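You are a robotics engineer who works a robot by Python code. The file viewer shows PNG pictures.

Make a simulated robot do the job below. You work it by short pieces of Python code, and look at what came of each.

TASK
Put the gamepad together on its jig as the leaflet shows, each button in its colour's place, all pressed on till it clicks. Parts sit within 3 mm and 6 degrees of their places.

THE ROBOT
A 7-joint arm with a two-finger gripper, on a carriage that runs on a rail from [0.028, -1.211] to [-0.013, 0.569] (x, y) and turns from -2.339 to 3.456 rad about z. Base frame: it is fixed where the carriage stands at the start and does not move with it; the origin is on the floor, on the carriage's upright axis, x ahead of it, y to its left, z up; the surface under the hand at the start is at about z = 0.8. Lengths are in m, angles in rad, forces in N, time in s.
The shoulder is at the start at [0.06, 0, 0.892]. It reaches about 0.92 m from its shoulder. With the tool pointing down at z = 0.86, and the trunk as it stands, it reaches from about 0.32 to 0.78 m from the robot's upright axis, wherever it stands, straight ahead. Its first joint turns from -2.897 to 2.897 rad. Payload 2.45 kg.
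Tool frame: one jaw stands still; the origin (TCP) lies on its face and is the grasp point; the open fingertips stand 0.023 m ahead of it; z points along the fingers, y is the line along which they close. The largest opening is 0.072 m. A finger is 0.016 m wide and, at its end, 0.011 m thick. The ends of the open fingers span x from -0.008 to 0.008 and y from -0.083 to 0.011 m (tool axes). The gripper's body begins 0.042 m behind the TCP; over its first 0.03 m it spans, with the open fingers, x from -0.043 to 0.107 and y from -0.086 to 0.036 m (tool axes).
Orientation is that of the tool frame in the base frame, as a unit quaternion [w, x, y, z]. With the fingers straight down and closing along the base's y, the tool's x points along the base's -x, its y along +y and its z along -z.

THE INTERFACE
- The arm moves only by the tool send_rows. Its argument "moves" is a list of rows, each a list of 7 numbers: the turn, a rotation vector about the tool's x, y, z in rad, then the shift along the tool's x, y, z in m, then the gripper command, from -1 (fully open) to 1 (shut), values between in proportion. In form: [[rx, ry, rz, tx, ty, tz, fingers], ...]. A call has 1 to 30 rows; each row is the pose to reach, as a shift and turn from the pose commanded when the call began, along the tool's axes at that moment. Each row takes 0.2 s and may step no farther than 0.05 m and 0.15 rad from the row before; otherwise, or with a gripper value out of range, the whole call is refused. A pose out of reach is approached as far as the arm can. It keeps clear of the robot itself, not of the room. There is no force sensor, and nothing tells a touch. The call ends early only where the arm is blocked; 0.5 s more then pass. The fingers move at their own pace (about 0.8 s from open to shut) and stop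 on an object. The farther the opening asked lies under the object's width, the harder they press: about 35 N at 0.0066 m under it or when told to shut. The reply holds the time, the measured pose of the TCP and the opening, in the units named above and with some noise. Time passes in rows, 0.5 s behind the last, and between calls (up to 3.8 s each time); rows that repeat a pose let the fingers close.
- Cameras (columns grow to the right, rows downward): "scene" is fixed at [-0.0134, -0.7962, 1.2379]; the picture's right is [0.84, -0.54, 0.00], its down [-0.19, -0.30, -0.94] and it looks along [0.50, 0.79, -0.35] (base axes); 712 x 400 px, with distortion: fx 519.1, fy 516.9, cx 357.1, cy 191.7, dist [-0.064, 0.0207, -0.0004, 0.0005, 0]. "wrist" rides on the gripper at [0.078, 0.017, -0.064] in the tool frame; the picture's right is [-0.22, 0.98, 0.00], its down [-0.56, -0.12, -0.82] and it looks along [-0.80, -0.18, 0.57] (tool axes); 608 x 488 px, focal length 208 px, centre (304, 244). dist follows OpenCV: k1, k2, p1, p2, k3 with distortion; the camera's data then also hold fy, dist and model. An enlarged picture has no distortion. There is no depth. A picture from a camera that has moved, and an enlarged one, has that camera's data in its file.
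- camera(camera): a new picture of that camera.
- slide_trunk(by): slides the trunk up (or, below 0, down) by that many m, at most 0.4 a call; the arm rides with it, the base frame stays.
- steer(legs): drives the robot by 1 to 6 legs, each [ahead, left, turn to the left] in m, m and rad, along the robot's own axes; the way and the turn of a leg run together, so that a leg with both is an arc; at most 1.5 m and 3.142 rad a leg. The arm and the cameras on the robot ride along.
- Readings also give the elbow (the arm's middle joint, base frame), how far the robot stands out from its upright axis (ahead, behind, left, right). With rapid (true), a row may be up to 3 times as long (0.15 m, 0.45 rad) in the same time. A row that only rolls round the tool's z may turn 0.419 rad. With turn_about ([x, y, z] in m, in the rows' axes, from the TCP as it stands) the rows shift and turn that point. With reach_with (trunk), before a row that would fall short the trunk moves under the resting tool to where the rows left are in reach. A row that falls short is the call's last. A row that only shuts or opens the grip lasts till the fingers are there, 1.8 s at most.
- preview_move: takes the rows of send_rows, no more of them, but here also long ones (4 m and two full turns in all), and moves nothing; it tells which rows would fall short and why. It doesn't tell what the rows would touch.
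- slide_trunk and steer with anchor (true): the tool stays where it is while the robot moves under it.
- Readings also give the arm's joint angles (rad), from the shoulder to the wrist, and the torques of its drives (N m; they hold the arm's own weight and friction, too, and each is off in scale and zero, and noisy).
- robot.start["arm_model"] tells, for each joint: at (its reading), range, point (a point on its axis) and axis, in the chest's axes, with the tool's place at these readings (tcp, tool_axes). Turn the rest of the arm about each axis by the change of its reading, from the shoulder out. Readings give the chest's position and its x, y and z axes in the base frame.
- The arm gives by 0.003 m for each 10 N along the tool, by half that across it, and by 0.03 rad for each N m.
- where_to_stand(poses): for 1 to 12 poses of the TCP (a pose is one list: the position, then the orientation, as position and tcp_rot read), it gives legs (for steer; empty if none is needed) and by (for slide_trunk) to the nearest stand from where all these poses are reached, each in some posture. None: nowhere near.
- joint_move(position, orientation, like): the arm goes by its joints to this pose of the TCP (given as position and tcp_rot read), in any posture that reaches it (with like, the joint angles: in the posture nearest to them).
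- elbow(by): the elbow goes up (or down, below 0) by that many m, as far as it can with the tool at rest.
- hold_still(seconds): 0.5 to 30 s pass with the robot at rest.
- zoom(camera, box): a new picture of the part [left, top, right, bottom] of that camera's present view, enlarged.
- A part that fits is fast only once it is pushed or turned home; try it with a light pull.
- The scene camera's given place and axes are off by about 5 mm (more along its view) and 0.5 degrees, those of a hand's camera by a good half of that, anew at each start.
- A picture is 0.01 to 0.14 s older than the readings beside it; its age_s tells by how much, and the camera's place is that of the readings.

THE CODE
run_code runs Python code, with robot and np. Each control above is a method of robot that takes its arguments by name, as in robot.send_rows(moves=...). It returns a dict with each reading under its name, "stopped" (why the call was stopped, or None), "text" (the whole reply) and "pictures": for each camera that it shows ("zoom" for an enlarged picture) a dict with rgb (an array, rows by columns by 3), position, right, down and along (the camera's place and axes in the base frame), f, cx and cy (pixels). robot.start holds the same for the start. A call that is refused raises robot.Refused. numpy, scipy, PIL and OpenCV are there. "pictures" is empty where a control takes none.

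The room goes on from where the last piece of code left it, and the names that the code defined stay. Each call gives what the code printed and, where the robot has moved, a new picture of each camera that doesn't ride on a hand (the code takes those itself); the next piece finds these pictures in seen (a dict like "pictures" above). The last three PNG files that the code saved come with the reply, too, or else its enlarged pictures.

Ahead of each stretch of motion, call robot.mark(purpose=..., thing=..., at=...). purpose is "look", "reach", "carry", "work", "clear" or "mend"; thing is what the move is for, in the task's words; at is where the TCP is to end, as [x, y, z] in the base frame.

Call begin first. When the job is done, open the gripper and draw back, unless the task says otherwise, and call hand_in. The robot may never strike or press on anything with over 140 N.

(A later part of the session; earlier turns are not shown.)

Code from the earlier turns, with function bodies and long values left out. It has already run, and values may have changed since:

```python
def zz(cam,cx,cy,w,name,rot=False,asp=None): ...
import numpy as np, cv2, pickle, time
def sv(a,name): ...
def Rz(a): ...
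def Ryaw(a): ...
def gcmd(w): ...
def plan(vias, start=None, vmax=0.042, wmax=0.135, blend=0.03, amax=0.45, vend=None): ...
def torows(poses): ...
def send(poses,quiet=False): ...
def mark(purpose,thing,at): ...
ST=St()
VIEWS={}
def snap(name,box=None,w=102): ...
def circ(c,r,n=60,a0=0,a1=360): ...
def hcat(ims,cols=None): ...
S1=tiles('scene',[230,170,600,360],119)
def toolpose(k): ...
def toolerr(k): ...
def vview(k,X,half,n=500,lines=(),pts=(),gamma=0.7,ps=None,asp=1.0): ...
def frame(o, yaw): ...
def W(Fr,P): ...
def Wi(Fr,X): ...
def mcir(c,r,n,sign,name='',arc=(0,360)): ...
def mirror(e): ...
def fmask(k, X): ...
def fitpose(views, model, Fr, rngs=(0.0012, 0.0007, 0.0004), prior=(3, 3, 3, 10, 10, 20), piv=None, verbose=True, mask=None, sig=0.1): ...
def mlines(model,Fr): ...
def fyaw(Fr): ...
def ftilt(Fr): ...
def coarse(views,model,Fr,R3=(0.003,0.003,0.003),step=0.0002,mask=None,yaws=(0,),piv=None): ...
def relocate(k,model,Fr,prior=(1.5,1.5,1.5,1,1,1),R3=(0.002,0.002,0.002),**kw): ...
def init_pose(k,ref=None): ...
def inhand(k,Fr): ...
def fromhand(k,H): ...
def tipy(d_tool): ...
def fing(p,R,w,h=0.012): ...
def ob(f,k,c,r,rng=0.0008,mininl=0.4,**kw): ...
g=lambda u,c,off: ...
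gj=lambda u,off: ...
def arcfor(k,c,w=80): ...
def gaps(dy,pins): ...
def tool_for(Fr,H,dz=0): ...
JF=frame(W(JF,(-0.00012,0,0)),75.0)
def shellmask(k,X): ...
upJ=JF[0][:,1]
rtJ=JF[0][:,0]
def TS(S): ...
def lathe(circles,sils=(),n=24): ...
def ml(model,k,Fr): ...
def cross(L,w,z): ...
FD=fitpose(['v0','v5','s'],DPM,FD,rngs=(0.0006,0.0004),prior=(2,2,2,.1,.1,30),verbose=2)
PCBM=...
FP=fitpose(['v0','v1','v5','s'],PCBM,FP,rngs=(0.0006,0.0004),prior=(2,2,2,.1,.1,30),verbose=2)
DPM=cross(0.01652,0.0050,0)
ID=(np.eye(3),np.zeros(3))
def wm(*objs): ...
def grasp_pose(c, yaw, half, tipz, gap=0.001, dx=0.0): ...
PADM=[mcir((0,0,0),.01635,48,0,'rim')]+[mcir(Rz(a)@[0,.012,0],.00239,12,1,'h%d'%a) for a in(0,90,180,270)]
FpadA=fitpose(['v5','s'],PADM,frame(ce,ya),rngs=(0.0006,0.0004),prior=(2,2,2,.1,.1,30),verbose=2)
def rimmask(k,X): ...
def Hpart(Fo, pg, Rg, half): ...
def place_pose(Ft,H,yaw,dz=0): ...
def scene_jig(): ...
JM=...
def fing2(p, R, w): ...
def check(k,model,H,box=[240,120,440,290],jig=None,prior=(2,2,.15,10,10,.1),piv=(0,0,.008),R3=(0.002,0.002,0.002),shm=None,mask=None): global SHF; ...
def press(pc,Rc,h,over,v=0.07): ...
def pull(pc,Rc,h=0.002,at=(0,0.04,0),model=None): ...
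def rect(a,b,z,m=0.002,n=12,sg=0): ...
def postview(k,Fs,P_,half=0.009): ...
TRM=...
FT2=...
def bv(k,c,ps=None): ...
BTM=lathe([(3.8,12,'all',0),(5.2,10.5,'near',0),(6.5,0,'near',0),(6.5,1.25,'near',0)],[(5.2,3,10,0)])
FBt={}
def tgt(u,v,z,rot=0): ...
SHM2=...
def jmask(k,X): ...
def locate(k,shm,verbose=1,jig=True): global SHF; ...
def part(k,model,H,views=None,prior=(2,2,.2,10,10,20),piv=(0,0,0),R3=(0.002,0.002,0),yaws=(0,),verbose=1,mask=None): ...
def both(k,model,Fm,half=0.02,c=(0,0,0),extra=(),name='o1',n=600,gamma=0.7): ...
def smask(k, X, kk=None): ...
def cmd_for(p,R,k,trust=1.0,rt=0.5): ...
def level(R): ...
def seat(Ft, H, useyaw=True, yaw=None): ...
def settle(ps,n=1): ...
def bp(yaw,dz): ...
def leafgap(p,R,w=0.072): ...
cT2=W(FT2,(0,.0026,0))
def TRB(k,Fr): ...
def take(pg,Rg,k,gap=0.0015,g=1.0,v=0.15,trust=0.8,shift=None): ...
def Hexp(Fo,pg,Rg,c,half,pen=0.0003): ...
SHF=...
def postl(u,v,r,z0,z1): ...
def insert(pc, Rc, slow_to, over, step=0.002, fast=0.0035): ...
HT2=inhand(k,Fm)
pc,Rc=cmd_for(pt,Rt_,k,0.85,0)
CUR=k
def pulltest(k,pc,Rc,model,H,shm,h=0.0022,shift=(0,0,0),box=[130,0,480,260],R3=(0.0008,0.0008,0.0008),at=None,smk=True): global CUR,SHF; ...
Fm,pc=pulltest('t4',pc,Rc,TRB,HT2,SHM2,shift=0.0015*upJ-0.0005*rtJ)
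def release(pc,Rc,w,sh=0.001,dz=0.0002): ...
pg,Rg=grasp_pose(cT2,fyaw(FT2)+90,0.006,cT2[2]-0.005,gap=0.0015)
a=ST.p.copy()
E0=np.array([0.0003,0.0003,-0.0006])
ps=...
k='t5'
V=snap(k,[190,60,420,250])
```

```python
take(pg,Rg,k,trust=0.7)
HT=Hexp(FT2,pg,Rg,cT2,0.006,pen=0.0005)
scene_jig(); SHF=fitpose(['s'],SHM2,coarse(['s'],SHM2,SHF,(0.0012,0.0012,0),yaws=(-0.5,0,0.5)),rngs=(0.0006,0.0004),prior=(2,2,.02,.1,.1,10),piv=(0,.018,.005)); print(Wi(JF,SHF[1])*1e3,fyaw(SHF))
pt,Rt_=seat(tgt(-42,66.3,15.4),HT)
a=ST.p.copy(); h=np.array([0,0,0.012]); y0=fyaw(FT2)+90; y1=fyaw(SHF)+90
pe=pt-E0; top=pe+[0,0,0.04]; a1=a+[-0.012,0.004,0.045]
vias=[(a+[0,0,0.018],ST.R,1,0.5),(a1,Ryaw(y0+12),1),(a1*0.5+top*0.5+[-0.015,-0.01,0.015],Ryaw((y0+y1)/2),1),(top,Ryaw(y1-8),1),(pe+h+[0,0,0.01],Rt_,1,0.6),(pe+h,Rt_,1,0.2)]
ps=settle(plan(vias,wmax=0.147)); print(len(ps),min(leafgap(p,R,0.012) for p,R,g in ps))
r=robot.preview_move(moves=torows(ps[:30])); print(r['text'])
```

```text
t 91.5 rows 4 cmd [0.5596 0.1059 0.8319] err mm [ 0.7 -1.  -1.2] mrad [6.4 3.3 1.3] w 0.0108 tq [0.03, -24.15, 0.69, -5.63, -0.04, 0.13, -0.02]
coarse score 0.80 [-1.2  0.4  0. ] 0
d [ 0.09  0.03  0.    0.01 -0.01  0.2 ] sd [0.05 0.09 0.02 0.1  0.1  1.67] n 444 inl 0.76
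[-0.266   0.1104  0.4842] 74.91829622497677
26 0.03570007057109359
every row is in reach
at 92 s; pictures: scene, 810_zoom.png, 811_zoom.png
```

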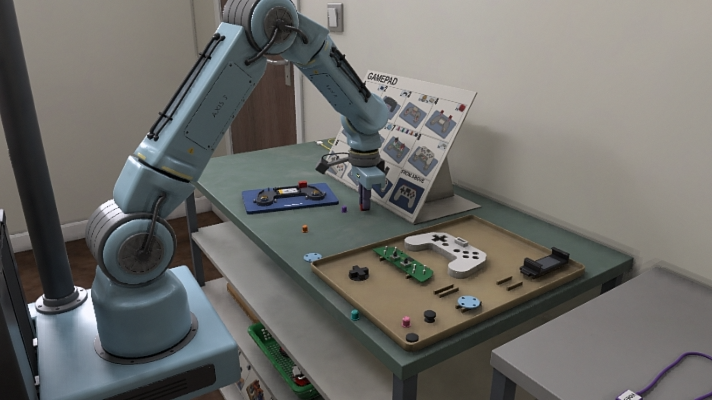

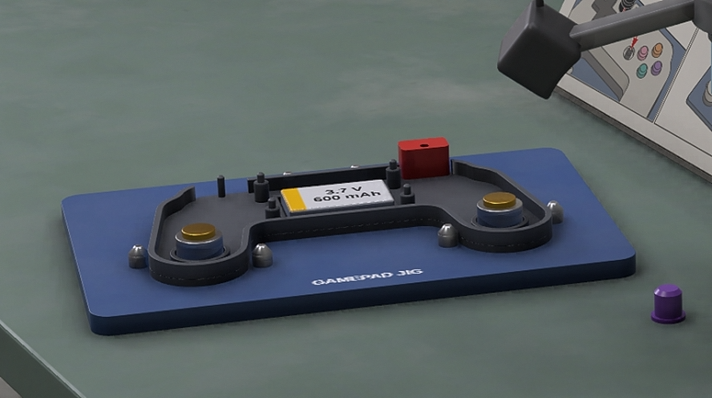

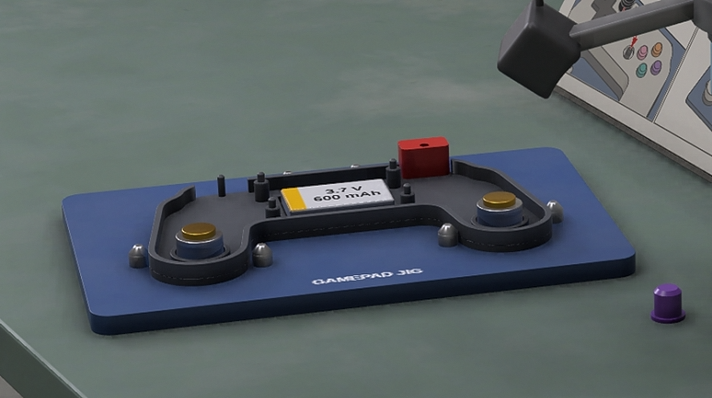

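```python
def scene_jig():
    VIEWS['s']['tiles']=[robot.zoom(camera='scene',box=[232,158,351,158+119*400/712])['pictures']['zoom']]; return VIEWS['s']['tiles']
mark('carry','trigger',pt)
send(ps)
k='t6'; V=snap(k,[190,0,560,270]); CUR=k; locate(k,SHM2,0)
Fm=part(k,TRB,HT,views=[k,'s'],prior=(2,2,2,10,10,20),R3=(0.0015,0.0015,0.0015),mask=smask)
both(k,TRB,Fm,0.02,(0,0.002,-.012),postl(-42,66.3,1.4,2.6,11.2)); print(ST.last['joint angles'])
```

```text
t 96.9 rows 26 cmd [0.4118 0.297  0.8539] err mm [-1.9 -0.6  1.1] mrad [ 4.  -0.5  0.4] w 0.0108 tq [-0.5, -20.23, 4.1, -4.84, -0.07, -0.18, 0.01]
t6 cam in cmd tool: [ 78.35  18.21 -64.16] rot [ 3.65 -1.04  1.03] age 0.108
coarse score 0.45 [ 0.2 -0.8  0.6] 0
coarse score 0.62 [-0.2  0.   0. ] 0
err (array([-0.4369, -0.0559, -0.4648]), array([ 3.7255,  0.5751, -0.4411])) shell [-0.4281  0.0435  0.4927] 74.93
coarse score 0.99 [0.1 0.1 0.1] 0
d [-0.02  0.02 -0.    1.57  0.04  0.81] sd [ 0.1   0.14  0.1   8.86  6.95 15.75] n 63 inl 0.89
part in shell [-42.3874  66.0245  27.6333] yaw 0.01 tilt [ 1.6 -5. ] in hand [ 0.0806 -3.0214 17.9035] was [-0.  -2.9 18. ] tip [-42.4779  63.0207  22.5266]
[-0.059, 0.593, 0.881, 1.939, -0.864, 1.035, -1.909]
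at 97 s; pictures: scene, o1.png
```

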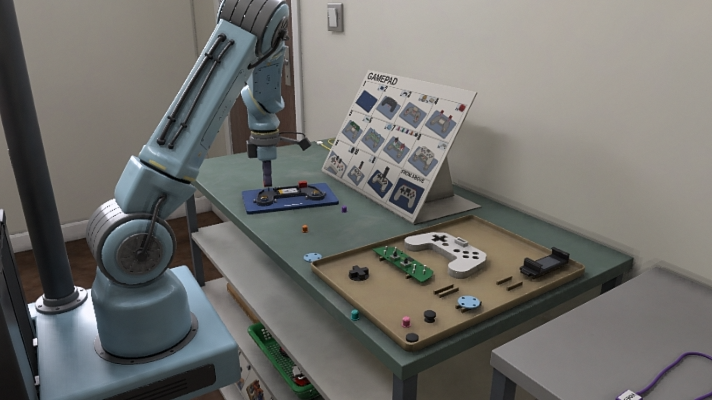

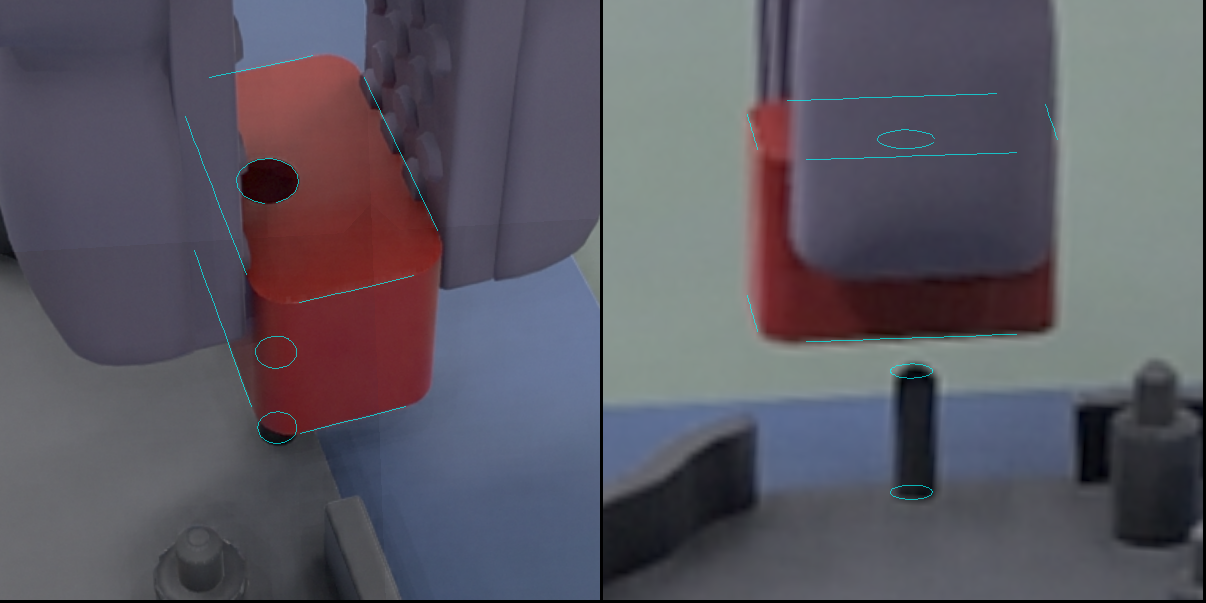

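```python
HT2=inhand(k,Fm)
pt,Rt_=seat(tgt(-41.8,66.3,15.4),HT2); pc,Rc=cmd_for(pt,Rt_,k,0.9,0)
mark('work','trigger',pc)
r=insert(pc,Rc,0.007,0.006)
if r['position'][2]-pc[2]<0.002:
    Fm,pc=pulltest('t7',pc,Rc,TRB,HT2,SHM2,box=[190,0,560,270])
    both('t7',None,Fm,0.02,(0,0.002,-.006))
```

```text
t 98.8 rows 9 cmd [0.4123 0.2971 0.8357] err mm [-0.5 -0.7  5. ] mrad [ 5.7 -2.8  0.5] w 0.0108 tq [-0.35, -13.93, 2.31, -2.5, -0.03, -0.64, 0.04]
t 99.8 rows 4 cmd [0.4123 0.2971 0.8439] err mm [ 0.4 -1.6  0.2] mrad [ 6.5  3.2 -3.4] w 0.0108 tq [0.49, -21.34, 4.71, -5.32, 0.08, -0.08, -0.05]
t7 cam in cmd tool: [ 78.62  17.87 -63.77] rot [ 4.37 -0.96  2.08] age 0.111
coarse score 0.45 [ 0.6 -0.6  0.8] 0
coarse score 0.46 [-0.4  0.2  1. ] 0
coarse score 0.93 [-0.2 -0.  -0.2] 0
part in shell [-42.3099  66.4505  15.4801] yaw -0.15 tilt [-6.1 -3.6] in hand [-0.1656 -3.1228 18.0726] was [ 0.0806 -3.0214 17.9035] tip [-42.1122  63.3382  10.5472]
shell now [-0.4519  0.1733  1.3726] 74.81 rose at the part 1.36
at 100 s; pictures: scene, o1.png
```

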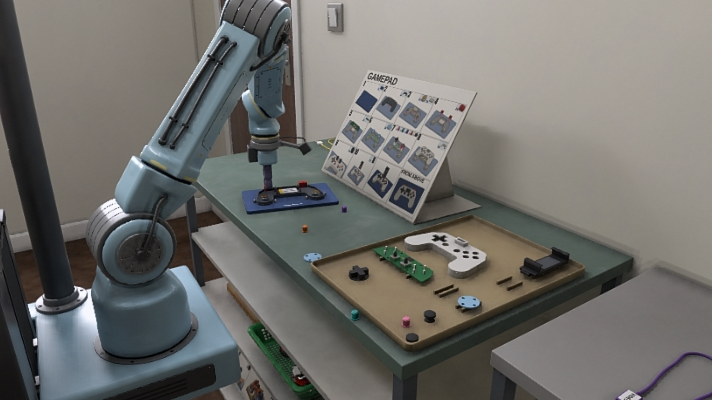

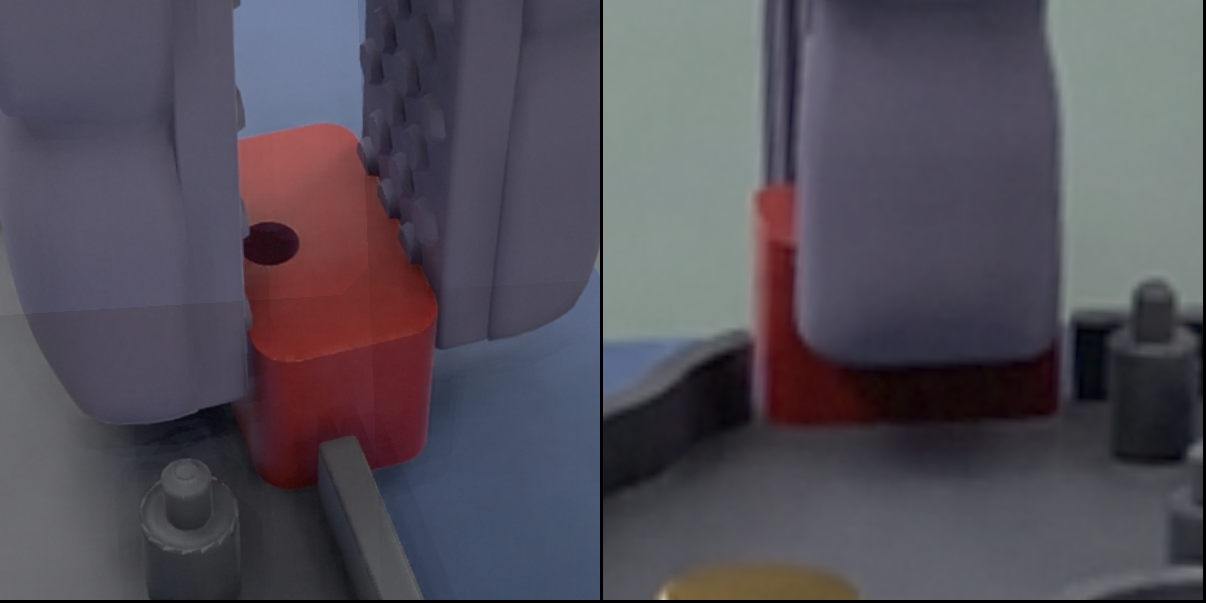

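```python
mark('clear','trigger',pc+[0,0,0.03])
send(release(pc+0.0002*rtJ,Rc,0.019))
pg,Rg=grasp_pose(W(FP,(0,.0001,0)),fyaw(FP)+90,0.0197,FP[1][2]-0.0021,gap=0.0015)
mark('reach','circuit board',pg)
a=ST.p.copy(); E0=np.array([0.0002,0.0001,-0.0006]); g=gcmd(0.046)
ps=settle(plan([(a+[0,0,0.02]+0.0005*Rc[:,1],ST.R,ST.g,0.4),(a+[0.005,-0.05,0.055],Ryaw(155),g),(pg-E0+[-0.003,0.04,0.06],Ryaw(96),g),(pg-E0+[0,0,0.025],Rg,g,0.6),(pg-E0+[0,0,0.008],Rg,g,0.2)]))
r=robot.preview_move(moves=torows(ps)); print(len(ps),r['text'])
if 'every row' in r['text']:
    send(ps)
    k='p1'; V=snap(k,[170,20,520,270]); init_pose(k); sv(V['full']['rgb'],'l1')
    relocate(k,wm((PCBM,FP),(DPM,FD)),ID); print(toolerr(k),ST.last['joint angles'])
```

```text
t 101.3 rows 4 cmd [0.4123 0.2961 0.8419] err mm [ 1.4 -0.6  2.1] mrad [-1.7  2.2 -1.5] w 0.019 tq [-0.08, -20.09, 4.15, -5.32, -0.05, 0.01, 0.04]
18 every row is in reach
t 105.0 rows 18 cmd [ 0.4526 -0.1626  0.8416] err mm [ 0.9 -2.9 -1.6] mrad [2.8 0.  3.8] w 0.0462 tq [-0.21, -19.67, 2.2, -4.81, 0.06, -0.23, 0.02]
p1 cam in cmd tool: [ 79.38  15.6  -62.47] rot [ 0.59 -0.77 -5.11] age 0.115
coarse score 0.92 [ 0.4 -0.8  0. ] 0
d [-0.    0.01 -0.02 -0.17 -0.08 -0.29] sd [0.13 0.11 0.11 0.91 0.81 0.73] n 188 inl 0.91
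(array([ 0.7706, -0.2064, -1.5132]), array([ 0.9524, -0.4927,  5.3974])) [0.827, 0.449, 0.548, 2.068, -0.567, 0.831, -1.873]
at 105 s; pictures: scene, l1.png
```

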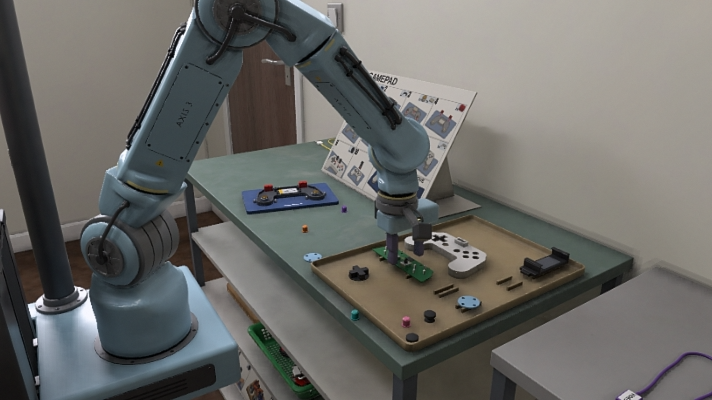

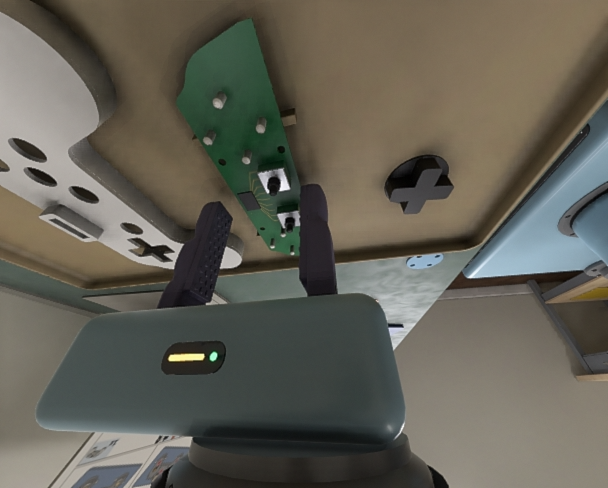

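```python
pc,Rc=cmd_for(pg,Rg,k,0.9,0)
send(settle(plan([(pc,Rc,ST.g,0.1)])))
k2='p2'; V=snap(k2,[170,20,480,270]); init_pose(k2)
relocate(k2,wm((PCBM,FP),(DPM,FD)),ID); p_,R_=toolpose(k2); print(toolerr(k2),'tip in board',Wi(FP,p_+R_@[0,0,.023])*1e3)
VIEWS['s']['tiles']=S1
def rings(c,rz): return [W(FP,circ(np.array([c[0],c[1],z])*1e-3,r*1e-3)) for r,z in rz]
pin=[(1.8,0),(1.8,6.5),(0.9,7.5)]; stick=[(3.2,6.5),(3.2,11.5),(1.9,11.5),(1.9,16.5)]
ims=[vview(q,W(FP,np.array([c[0],c[1],zc])*1e-3),h,400,rings(c,rz),gamma=0.6)[0] for c,rz,zc,h in (((41,-11.5),pin,4,0.007),((15,-7.7),stick,10,0.013)) for q in('p1','s','v5')]
sv(hcat(ims,3),'o1')
sv(vview('s',W(FP,(.06,-.02,0)),0.008,500,[W(FP,[(.04,-.0197,z),(.07,-.0197,z)]) for z in(0,-.0016)])[0],'o2')
```

```text
t 105.8 rows 3 cmd [ 0.452  -0.1623  0.8345] err mm [-0.1 -0.5 -0.7] mrad [ 1.4 -1.4  3.5] w 0.0462 tq [-0.08, -18.97, 2.21, -4.83, 0.01, -0.13, -0.01]
p2 cam in cmd tool: [ 79.42  16.46 -64.24] rot [ 1.09 -2.1  -2.03] age 0.116
coarse score 0.91 [ 0.2 -1.2  0.4] 0
d [-0.09  0.02  0.1  -0.03 -0.03 -0.46] sd [0.12 0.11 0.1  0.88 0.78 0.72] n 192 inl 0.93
(array([ 0.4574,  0.1613, -0.1506]), array([ 2.1438, -1.022 ,  2.4858])) tip in board [ -0.3919 -20.8231  -0.8285]
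at 106 s; pictures: scene, o1.png, o2.png
```

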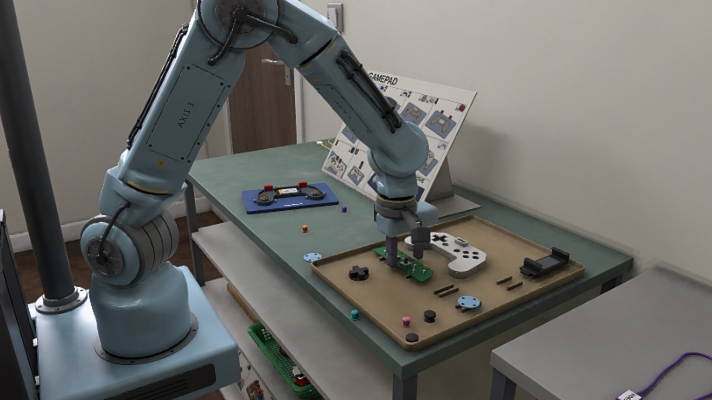

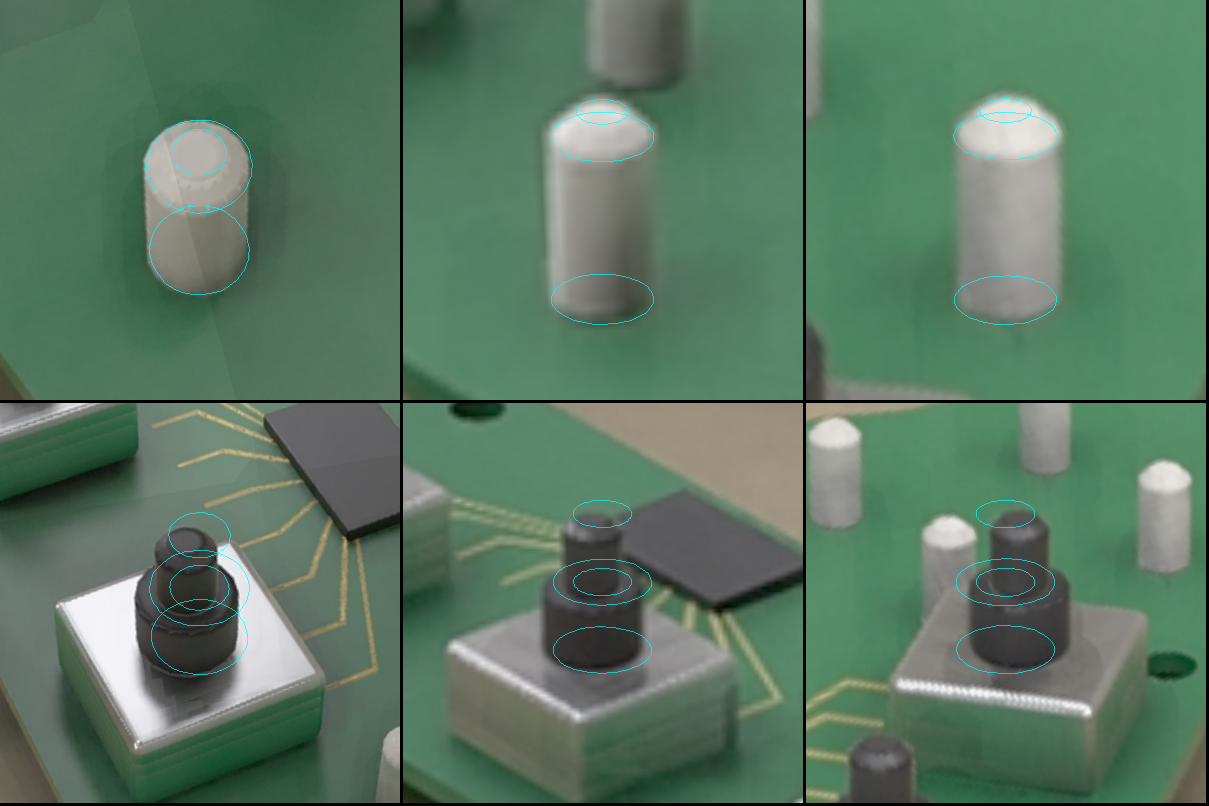

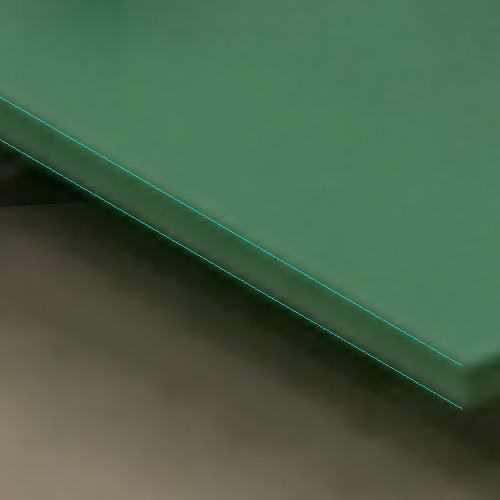

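```python
p2_=ST.p-[0,0,0.0012]-Rc[:,1]*0.0012
send([(p2_,Rc,ST.g),(p2_,Rc,ST.g),(p2_,Rc,1)])
HP=inhand(k2,FP); HP=(HP[0],HP[1]+[0,0.0014,-0.0012])
scene_jig(); SHF=fitpose(['s'],SHM2,coarse(['s'],SHM2,SHF,(0.0012,0.0012,0),yaws=(-0.5,0,0.5)),rngs=(0.0006,0.0004),prior=(2,2,.02,.1,.1,10),piv=(0,.018,.005)); print(Wi(JF,SHF[1])*1e3,fyaw(SHF))
pt,Rt_=seat(tgt(0,41.5,11.7),HP)
a=ST.p.copy(); h=np.array([0,0,0.0085]); pe=pt-E0
ps=settle(plan([(a+[0,0,0.022],ST.R,1,0.35),(a+[-0.003,0.04,0.062],Ryaw(96),1),(pe+[0,-0.04,0.052],Ryaw(160),1),(pe+h+[0,0,0.016],Rt_,1,0.6),(pe+h,Rt_,1,0.2)]))
r=robot.preview_move(moves=torows(ps)); print(len(ps),r['text'],ST.last['grip_width'])
if 'every row' in r['text'] and ST.last['grip_width']>0.035:
    mark('carry','circuit board',pt)
    send(ps)
    k='p3'; V=snap(k,[130,0,520,280]); CUR=k; locate(k,SHM2,0); sv(V['full']['rgb'],'l1')
    Fm=part(k,PCBM,HP,views=[k,'s'],prior=(2,2,2,20,20,20),R3=(0.0015,0.0015,0.0015),mask=smask)
    sv(vview('s',W(Fm,(0,0,-.004)),0.036,600,mlines(PCBM,Fm),asp=2.2)[0],'o1')
```

```text
t 107.0 rows 3 cmd [ 0.4532 -0.1623  0.8333] err mm [-1.5 -0.3  0.3] mrad [2.8 0.  3.5] w 0.038 tq [0.19, -19.61, 2.13, -4.97, 0.03, -0.19, 0.01]
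coarse score 0.79 [0.2 0.2 0. ] 0
d [ 0.09 -0.03  0.    0.01 -0.01 -0.65] sd [0.05 0.09 0.02 0.1  0.1  1.66] n 444 inl 0.76
[-0.1716  0.344   0.4935] 74.7769811832639
18 every row is in reach 0.038
t 110.9 rows 18 cmd [0.4415 0.2466 0.8497] err mm [-0.7 -1.  -0.2] mrad [ 0.   0.  -0.2] w 0.038 tq [0.5, -19.98, 4.3, -4.96, 0.03, -0.19, 0.01]
p3 cam in cmd tool: [ 79.26  17.84 -64.55] rot [ 0.13 -0.21 -0.81] age 0.12
coarse score 0.51 [ 0.6 -1.4  1. ] 0
coarse score 0.65 [-0.2  0.   0. ] 0
err (array([ 0.0643,  0.3219, -0.5718]), array([-0.0664,  1.3887,  1.5148])) shell [-0.3638  0.261   0.5033] 74.76
coarse score 0.87 [ 0.5 -0.5  0.5] 0
d [-0.01  0.01  0.    3.   -1.48 -2.97] sd [0.06 0.08 0.05 2.04 1.08 1.78] n 265 inl 0.83
part in shell [ 0.4254 41.2702 20.7134] yaw -0.07 tilt [-2.3 -1.5] in hand [  0.8219 -18.9418  20.4887] was [  0.3296 -19.425   20.9929] tip [-0.4206 22.3282 18.2115]
at 111 s; pictures: scene, l1.png, o1.png
```

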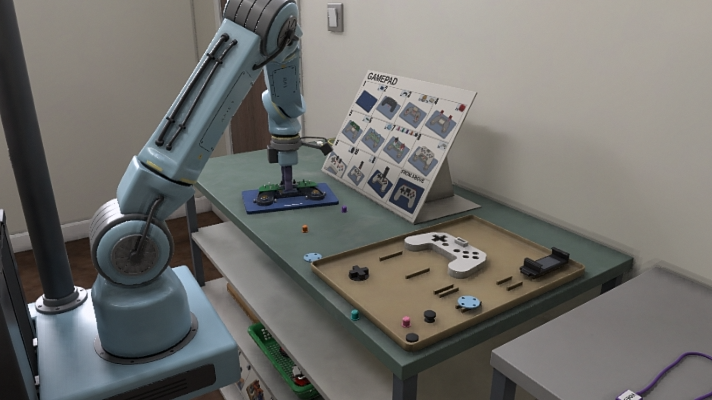

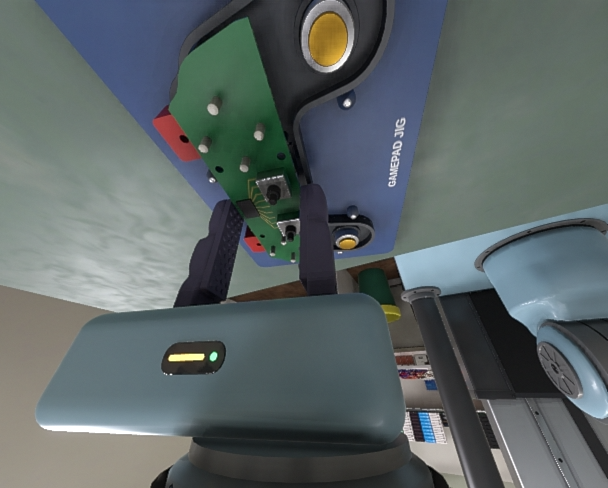

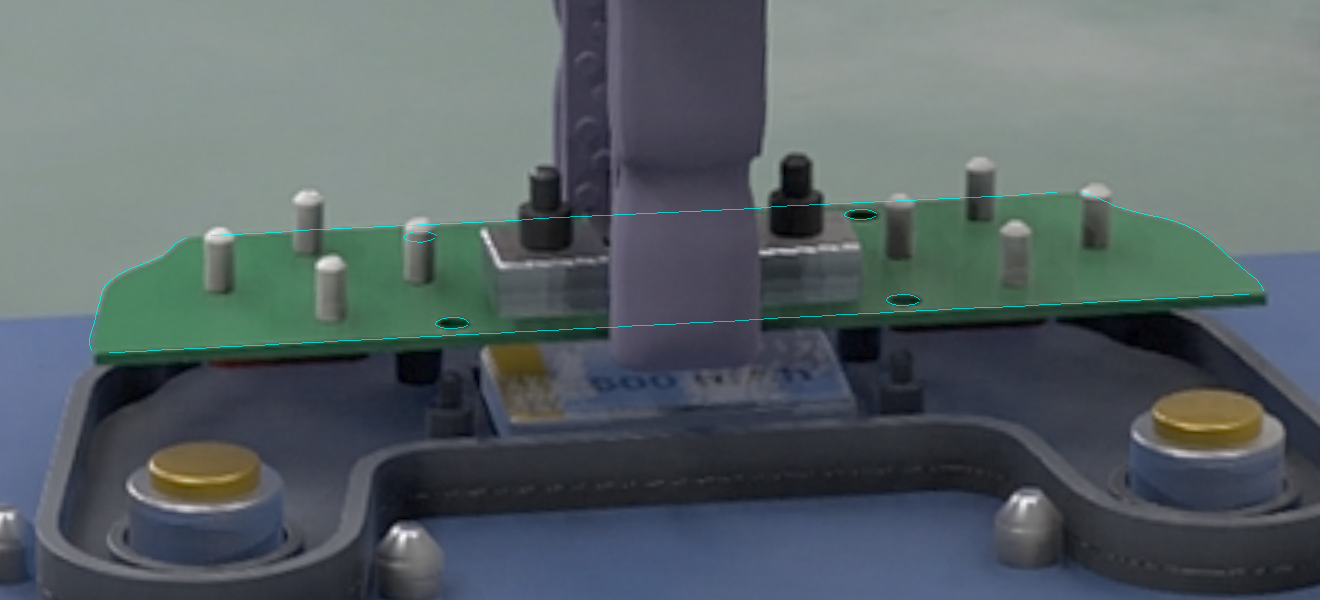

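```python
HP2=inhand(k,Fm)
pt,Rt_=seat(tgt(0,41.5,11.7),HP2); pc,Rc=cmd_for(pt,Rt_,k,0.9,0)
mark('work','circuit board',pc)
r=insert(pc,Rc,0.001,0.008)
k='p4'; V=snap(k,[130,0,520,280]); CUR=k
SHM3=[(e[0][m],e[1][m],e[2],e[3]) for e in SHM2 if e[3][0]=='w' for m in [(e[0][:,1]<0.019)|((np.abs(e[0][:,0])<0.04)&(e[0][:,1]<0.03))]]
locate(k,SHM3,0)
Fm=part(k,PCBM,HP2,views=[k,'s'],prior=(2,2,2,20,20,20),R3=(0.001,0.001,0.001),mask=smask)
sv(vview('s',W(Fm,(0,0,-.004)),0.036,600,asp=2.2)[0],'o1'); sv(vview(k,W(Fm,(.02,0,0)),0.03,700)[0],'o2')
```

```text
t 112.8 rows 9 cmd [0.4411 0.247  0.8327] err mm [ 1.2 -1.5  8.2] mrad [ 5.7 -2.8 -1.4] w 0.038 tq [-0.53, -12.17, 2.32, -1.41, 0.11, -0.51, -0.04]
p4 cam in cmd tool: [ 79.39  17.83 -72.57] rot [ 7.34 -1.24  1.97] age 0.122
coarse score 0.50 [ 1.  -0.4  1. ] 0
coarse score 0.75 [ 0.2 -0.4  0. ] 0
err (array([ 0.1686, -0.2074,  7.7142]), array([ 5.969 , -0.698 , -0.7942])) shell [-0.1928 -0.1182  0.5114] 74.69
coarse score 0.87 [0.  0.  0.2] 0
d [ 0.02  0.01  0.01 -5.58 -0.82 -1.95] sd [0.07 0.09 0.05 2.14 1.18 2.01] n 263 inl 0.79
part in shell [ 0.042  41.544  12.3012] yaw -0.18 tilt [-3.5 -2.3] in hand [  0.8396 -18.9544  20.2805] was [  0.8219 -18.9418  20.4887] tip [-0.82  22.607  9.47 ]
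at 113 s; pictures: scene, o1.png, o2.png
```

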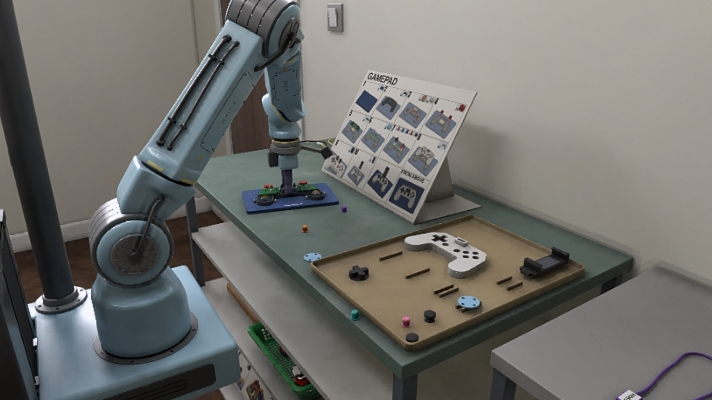

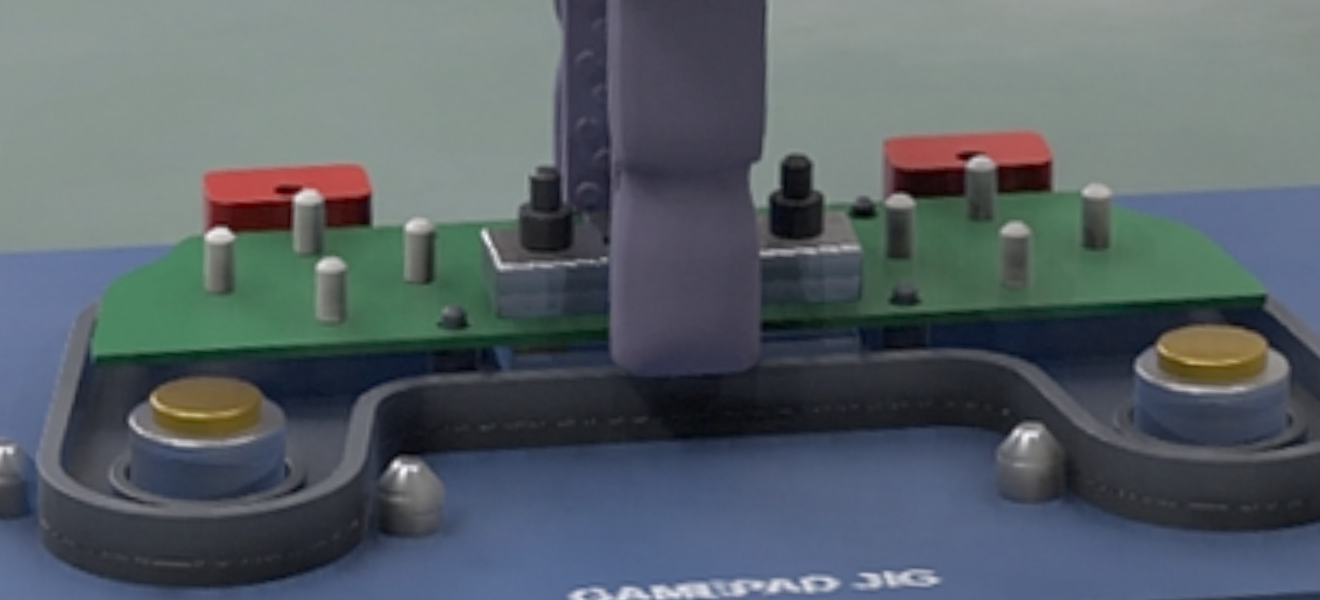

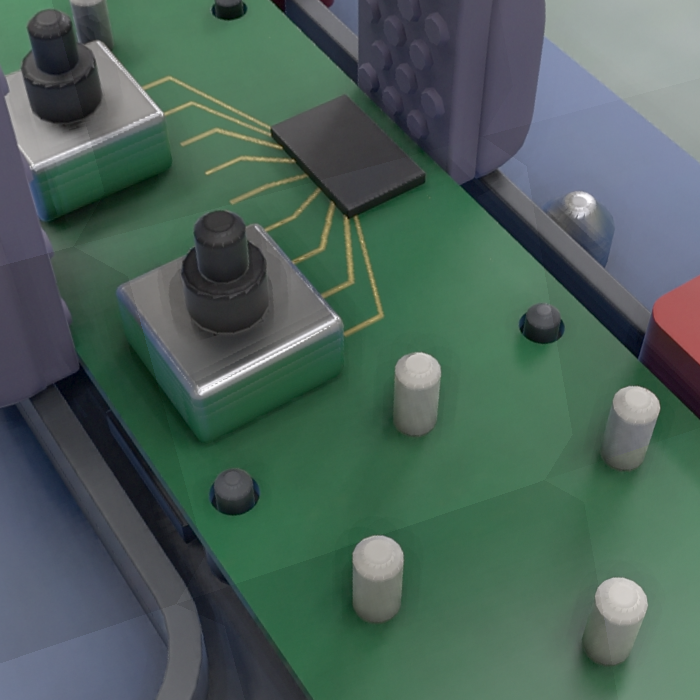

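```python
HP3=inhand(k,Fm); pc=pc+[0,0,0.0004]
Fm,pc=pulltest('p5',pc,Rc,PCBM,HP3,SHM3,box=[130,0,520,280])
sv(vview('s',W(Fm,(0,0,-.004)),0.036,600,asp=2.2)[0],'o1')
```

```text
t 113.8 rows 4 cmd [0.4411 0.247  0.8433] err mm [ 0.8 -1.8 -1.3] mrad [-1.7  2.2  0.6] w 0.038 tq [0.5, -21.31, 4.87, -5.07, 0.14, -0.21, 0.03]
p5 cam in cmd tool: [ 79.77  17.73 -63.97] rot [-1.81 -0.71 -2.27] age 0.09
coarse score 0.56 [ 1.  -1.8  1. ] 0
coarse score 0.52 [0.  0.6 2. ] 0
coarse score 0.83 [ 0.2 -0.2  0.2] 0
part in shell [-0.2969 41.5857 12.1193] yaw -0.05 tilt [-2.5 -0.4] in hand [  0.9211 -18.9125  20.2129] was [  0.8396 -18.9544  20.2805] tip [-1.207  22.6848  9.2508]
shell now [0.1553 0.1685 2.6847] 74.76 rose at the part 1.91
at 114 s; pictures: scene, o1.png
```

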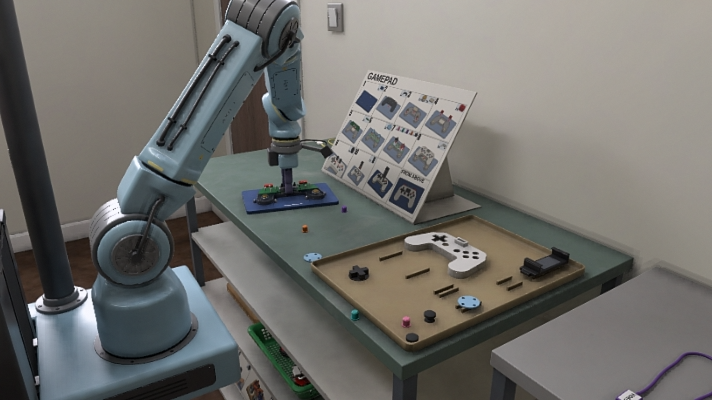

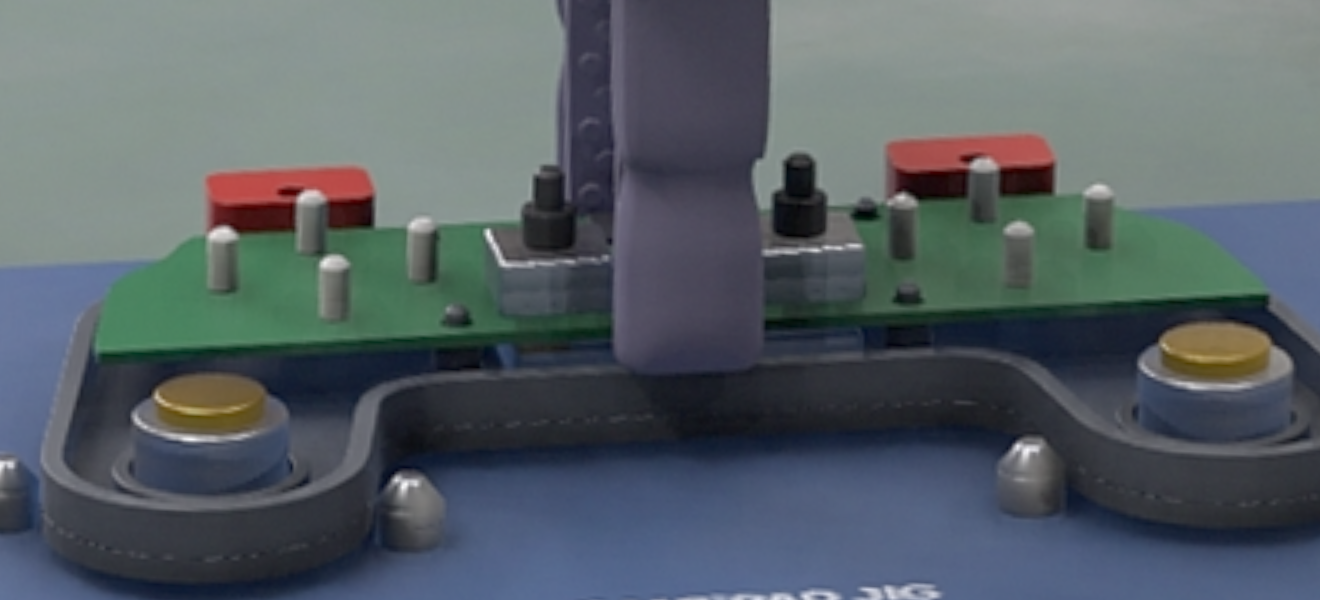

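```python
mark('clear','circuit board',pc+[0,0,0.04])
send(release(pc,Rc,0.045,sh=0.0012))
pg,Rg=grasp_pose(FpadA[1],fyaw(FpadA)+90,0.01635,0.7996+0.0005,gap=0.0015)
mark('reach','rubber pad',pg)
a=ST.p.copy(); g=gcmd(0.039)
ps=settle(plan([(a+[0,0,0.027]+0.0005*Rc[:,1],ST.R,ST.g,0.45),(a+[-0.012,-0.04,0.055],Ryaw(158),g),(pg-E0+[0.008,0.04,0.06],Ryaw(130),g),(pg-E0+[0,0,0.025],Rg,g,0.6),(pg-E0+[0,0,0.007],Rg,g,0.2)]))
r=robot.preview_move(moves=torows(ps)); print(len(ps),r['text'])
if 'every row' in r['text']:
    send(ps)
    k='a1'; V=snap(k,[60,60,520,270]); init_pose(k); sv(V['full']['rgb'],'l1')
    relocate(k,wm((PADM,FpadA),(BTM,FBt['orange']),(BTM,FBt['purple'])),ID,verbose=2); print(toolerr(k),ST.last['joint angles'])
    sv(vview(k,FpadA[1],0.03,700,mlines(PADM,FpadA)+[circ(FpadA[1]-[0,0,.0022],.01635)])[0],'o1')
```

```text
t 115.0 rows 4 cmd [0.4408 0.2458 0.8413] err mm [-0.  -0.7  0.8] mrad [-4.   0.5 -1.4] w 0.0447 tq [0.5, -20.44, 4.49, -4.88, 0.15, -0.23, 0.01]
15 every row is in reach
t 118.2 rows 15 cmd [ 0.3402 -0.0553  0.8307] err mm [-1.   0.1  1.1] mrad [-1.8  0.9  1.4] w 0.0387 tq [0.34, -11.43, 1.21, -4.02, 0.08, -0.16, -0.02]
a1 cam in cmd tool: [ 77.92  15.81 -64.1 ] rot [-1.14  0.77 -0.22] age 0.093
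coarse score 0.52 [ 0.8 -0.8  0. ] 0
d [-0.09  0.05 -0.02  0.01 -0.    0.08] sd [0.14 0.16 0.25 0.94 0.9  0.84] n 101 inl 0.96
   a1 rim 40 / 40 med 0.01 inl 1.00
   a1 h0 12 / 12 med 0.01 inl 0.83
   a1 h90 12 / 12 med 0.02 inl 1.00
   a1 h180 10 / 10 med 0.03 inl 0.90
   a1 h270 12 / 12 med 0.02 inl 1.00
   a1 c6.5_0.0 8 / 24 med 0.03 inl 1.00
   a1 c6.5_1.2 7 / 24 med -0.11 inl 0.86
(array([ 0.1327,  1.6833, -0.041 ]), array([-1.3137,  0.4582,  0.1405])) [0.897, 0.23, 0.787, 2.508, -0.496, 0.576, -2.168]
at 118 s; pictures: scene, l1.png, o1.png
```

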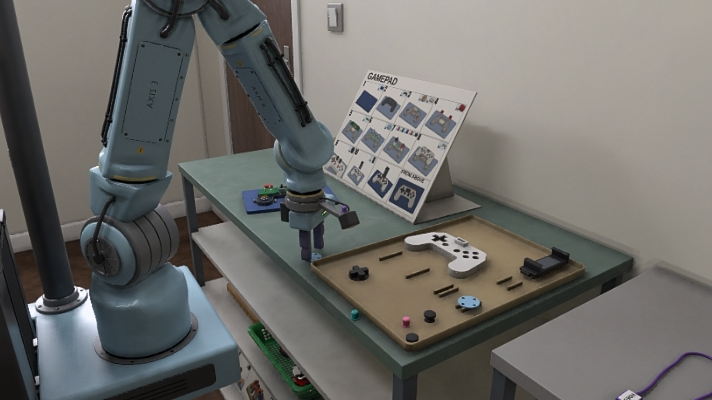

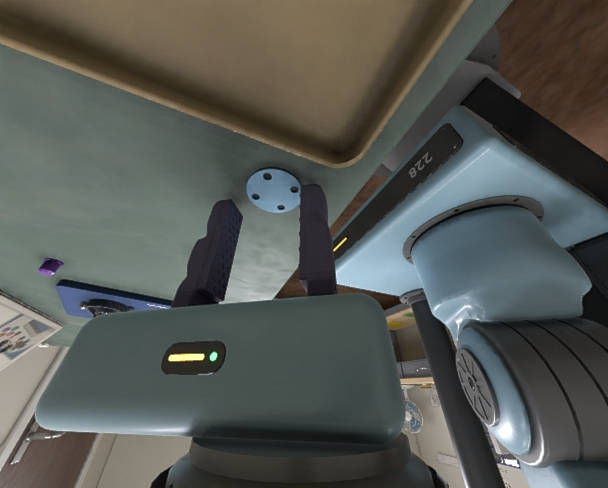

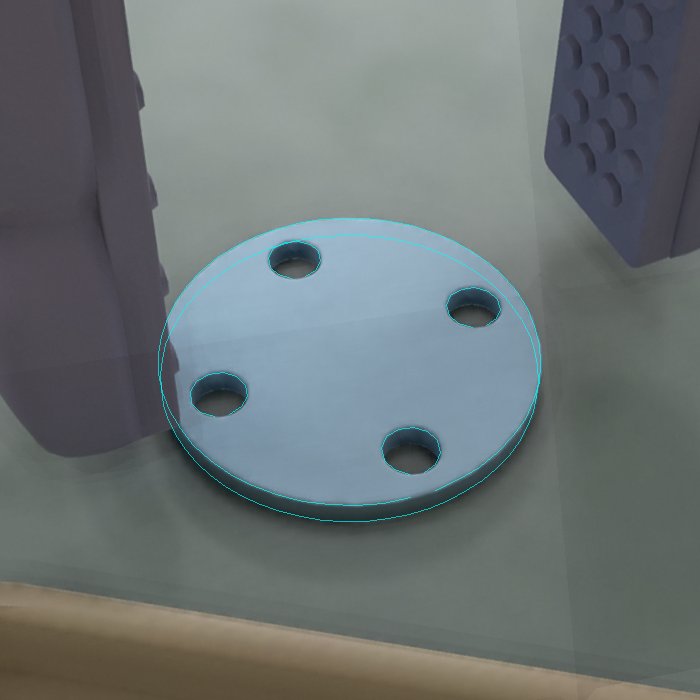

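```python
take(pg-[0,0,0.0003],Rg,k,trust=0.8,v=0.1)
HA=Hexp(FpadA,pg,Rg,FpadA[1],0.01635,pen=0.001)
def shifted(model,off,rot=0,keep=None):
    out=[]
    for P_,N,sg,nm in model:
        if keep is None or keep(nm): out.append((P_@Rz(rot).T+np.array(off)*1e-3,N@Rz(rot).T,sg,nm))
    return out
ASM=SHM3+shifted(PCBM,(0,41.5,12.15),keep=lambda n:n[0]!='h')+[e for s_ in(-1,1) for e in shifted(TRM,(s_*42,66.3,15.4),keep=lambda n:n!='h')]
def scene_shell(m):
    global SHF
    scene_jig(); SHF=fitpose(['s'],m,coarse(['s'],m,SHF,(0.0012,0.0012,0),yaws=(-0.5,0,0.5)),rngs=(0.0006,0.0004),prior=(2,2,.02,.1,.1,10),piv=(0,.018,.005),verbose=0); print('shell',Wi(JF,SHF[1])*1e3,fyaw(SHF))
scene_shell(ASM)
pt,Rt_=seat(tgt(-41,42,14.35),HA)
a=ST.p.copy(); h=np.array([0,0,0.0105]); pe=pt-E0; y1=fyaw(SHF)+90
ps=settle(plan([(a+[0,0,0.022],ST.R,1,0.35),(a+[0.008,0.04,0.065],Ryaw(131),1),(pe+[-0.008,-0.04,0.052],Ryaw(y1-4),1),(pe+h+[0,0,0.018],Rt_,1,0.6),(pe+h,Rt_,1,0.2)]))
r=robot.preview_move(moves=torows(ps)); print(len(ps),r['text'],ST.last['grip_width'])
if 'every row' in r['text'] and ST.last['grip_width']>0.028:
    mark('carry','rubber pad',pt)
    send(ps)
    k='a2'; V=snap(k,[130,0,560,280]); CUR=k; locate(k,ASM,0); sv(V['full']['rgb'],'l1')
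    Fm=part(k,PADM,HA,views=[k,'s'],prior=(2,2,2,30,50,50),R3=(0.002,0.0015,0.001),yaws=(-3,-1.5,0,1.5,3),mask=smask)
    pinsL=[l for d in((0,12),(12,0),(0,-12),(-12,0)) for l in postl(-41+d[0],42+d[1],1.85,12.15,18.65)]
    both(k,PADM,Fm,0.025,(0,0,-.004),pinsL)
```

```text
t 119.7 rows 4 cmd [ 0.3415 -0.0557  0.823 ] err mm [ 0.8 -0.  -0.1] mrad [0.  0.  2.4] w 0.0315 tq [-0.35, -11.25, 0.81, -3.29, -0.07, -0.25, 0.03]
coarse score 0.55 [-0.6  0.2  0. ] 0
shell [-0.3638  0.4243  0.5118] 74.82415468469415
15 every row is in reach 0.0315
t 122.9 rows 15 cmd [0.4033 0.2618 0.8547] err mm [-0.2 -0.4 -0.2] mrad [0.5 4.  2. ] w 0.0315 tq [-0.1, -18.53, 3.98, -5.12, 0.0, -0.21, 0.01]
a2 cam in cmd tool: [ 78.82  18.   -63.32] rot [-0.29 -4.01 -0.82] age 0.114
coarse score 0.43 [ 0.4 -1.4 -0.4] 0
coarse score 0.65 [-0.2  0.   0. ] 0
err (array([-0.3561,  0.3364, -0.1654]), array([0.2849, 4.6149, 1.5634])) shell [-0.4323  0.3624  0.5192] 74.78
coarse score 0.80 [-0.6  0.5  0.2] 0
d [-0.03  0.11  0.    1.38  5.41  4.69] sd [0.08 0.09 0.09 7.09 5.26 7.41] n 121 inl 0.87
part in shell [-42.3102  42.6979  25.4666] yaw 0.40 tilt [ 9.9 -0.4] in hand [ -0.6269 -15.9561  21.0604] was [ -0.    -15.35   21.262] tip [-41.6548  26.7415  23.5393]
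at 123 s; pictures: scene, l1.png, o1.png
```

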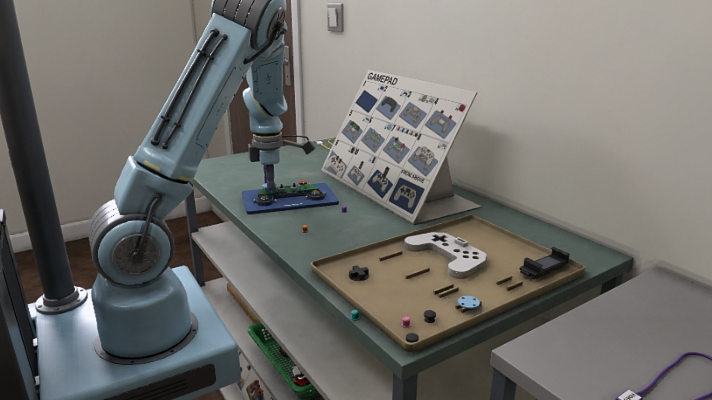

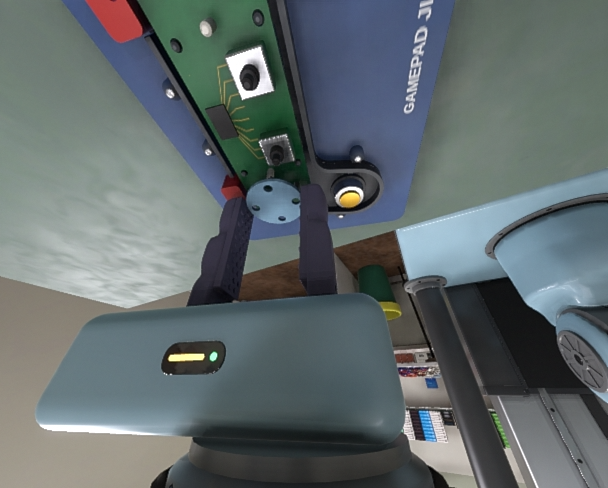

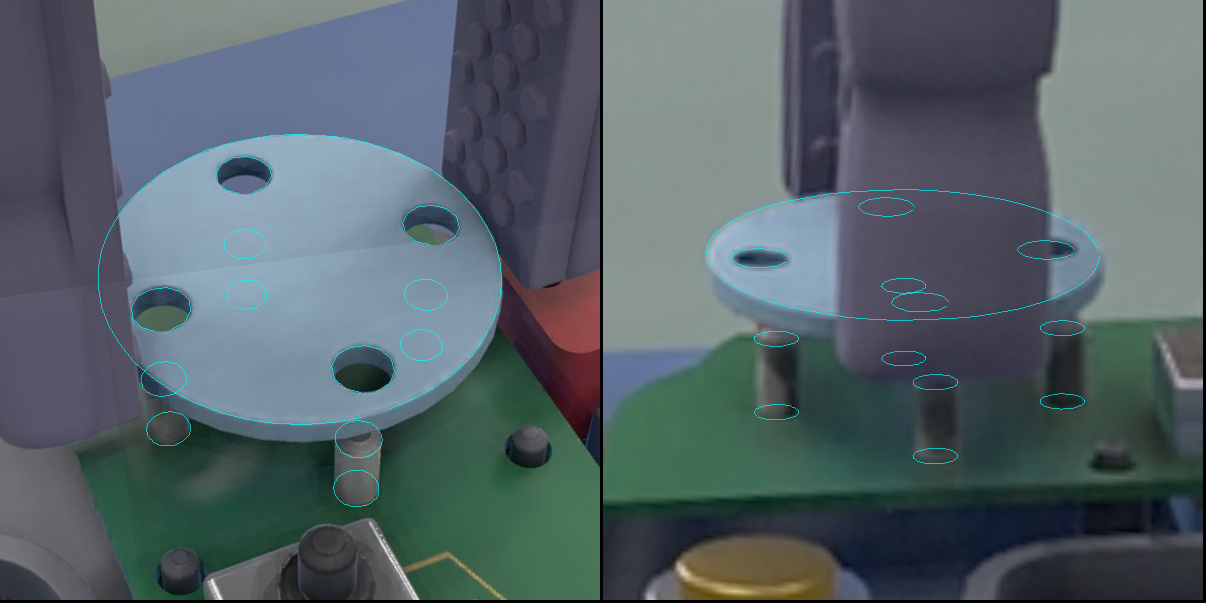

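```python
HA2=inhand(k,Fm)
pt,Rt_=seat(tgt(-41,42,18.5),HA2); pc,Rc=cmd_for(pt,Rt_,k,0.85,0)
mark('carry','rubber pad',pc)
r=insert(pc,Rc,-1,0.0,step=0.0017)
k='a3'; V=snap(k,[190,20,440,260]); CUR=k; locate(k,ASM,0)
Fm=part(k,PADM,HA2,views=[k,'s'],prior=(2,2,2,30,50,50),R3=(0.001,0.001,0.001),mask=smask)
both(k,PADM,Fm,0.025,(0,0,-.002))
```

```text
t 124.1 rows 6 cmd [0.4041 0.2609 0.8478] err mm [-0.  -1.5  0.3] mrad [ 2.5  3.7 -0.9] w 0.0315 tq [0.01, -18.44, 3.82, -4.95, -0.04, -0.21, 0.03]
a3 cam in cmd tool: [ 79.52  17.97 -64.13] rot [ 0.84 -2.31  1.14] age 0.099
coarse score 0.36 [ 0.8 -1.2  0.2] 0
coarse score 0.64 [0. 0. 0.] 0
err (array([0.3048, 0.1263, 0.148 ]), array([ 1.2059,  2.5238, -0.0983])) shell [-0.416   0.3111  0.5286] 74.70
coarse score 0.83 [-0.2  0.   0. ] 0
d [ 0.18  0.01 -0.01  1.92 -0.01 -0.7 ] sd [0.08 0.09 0.09 6.44 5.08 7.81] n 117 inl 0.82
part in shell [-40.5189  42.0051  18.8714] yaw -0.06 tilt [ 8.2 -3.8] in hand [ -0.6455 -15.9686  21.0676] was [ -0.6269 -15.9561  21.0604] tip [-39.9592  26.0344  16.9299]
at 124 s; pictures: scene, o1.png
```

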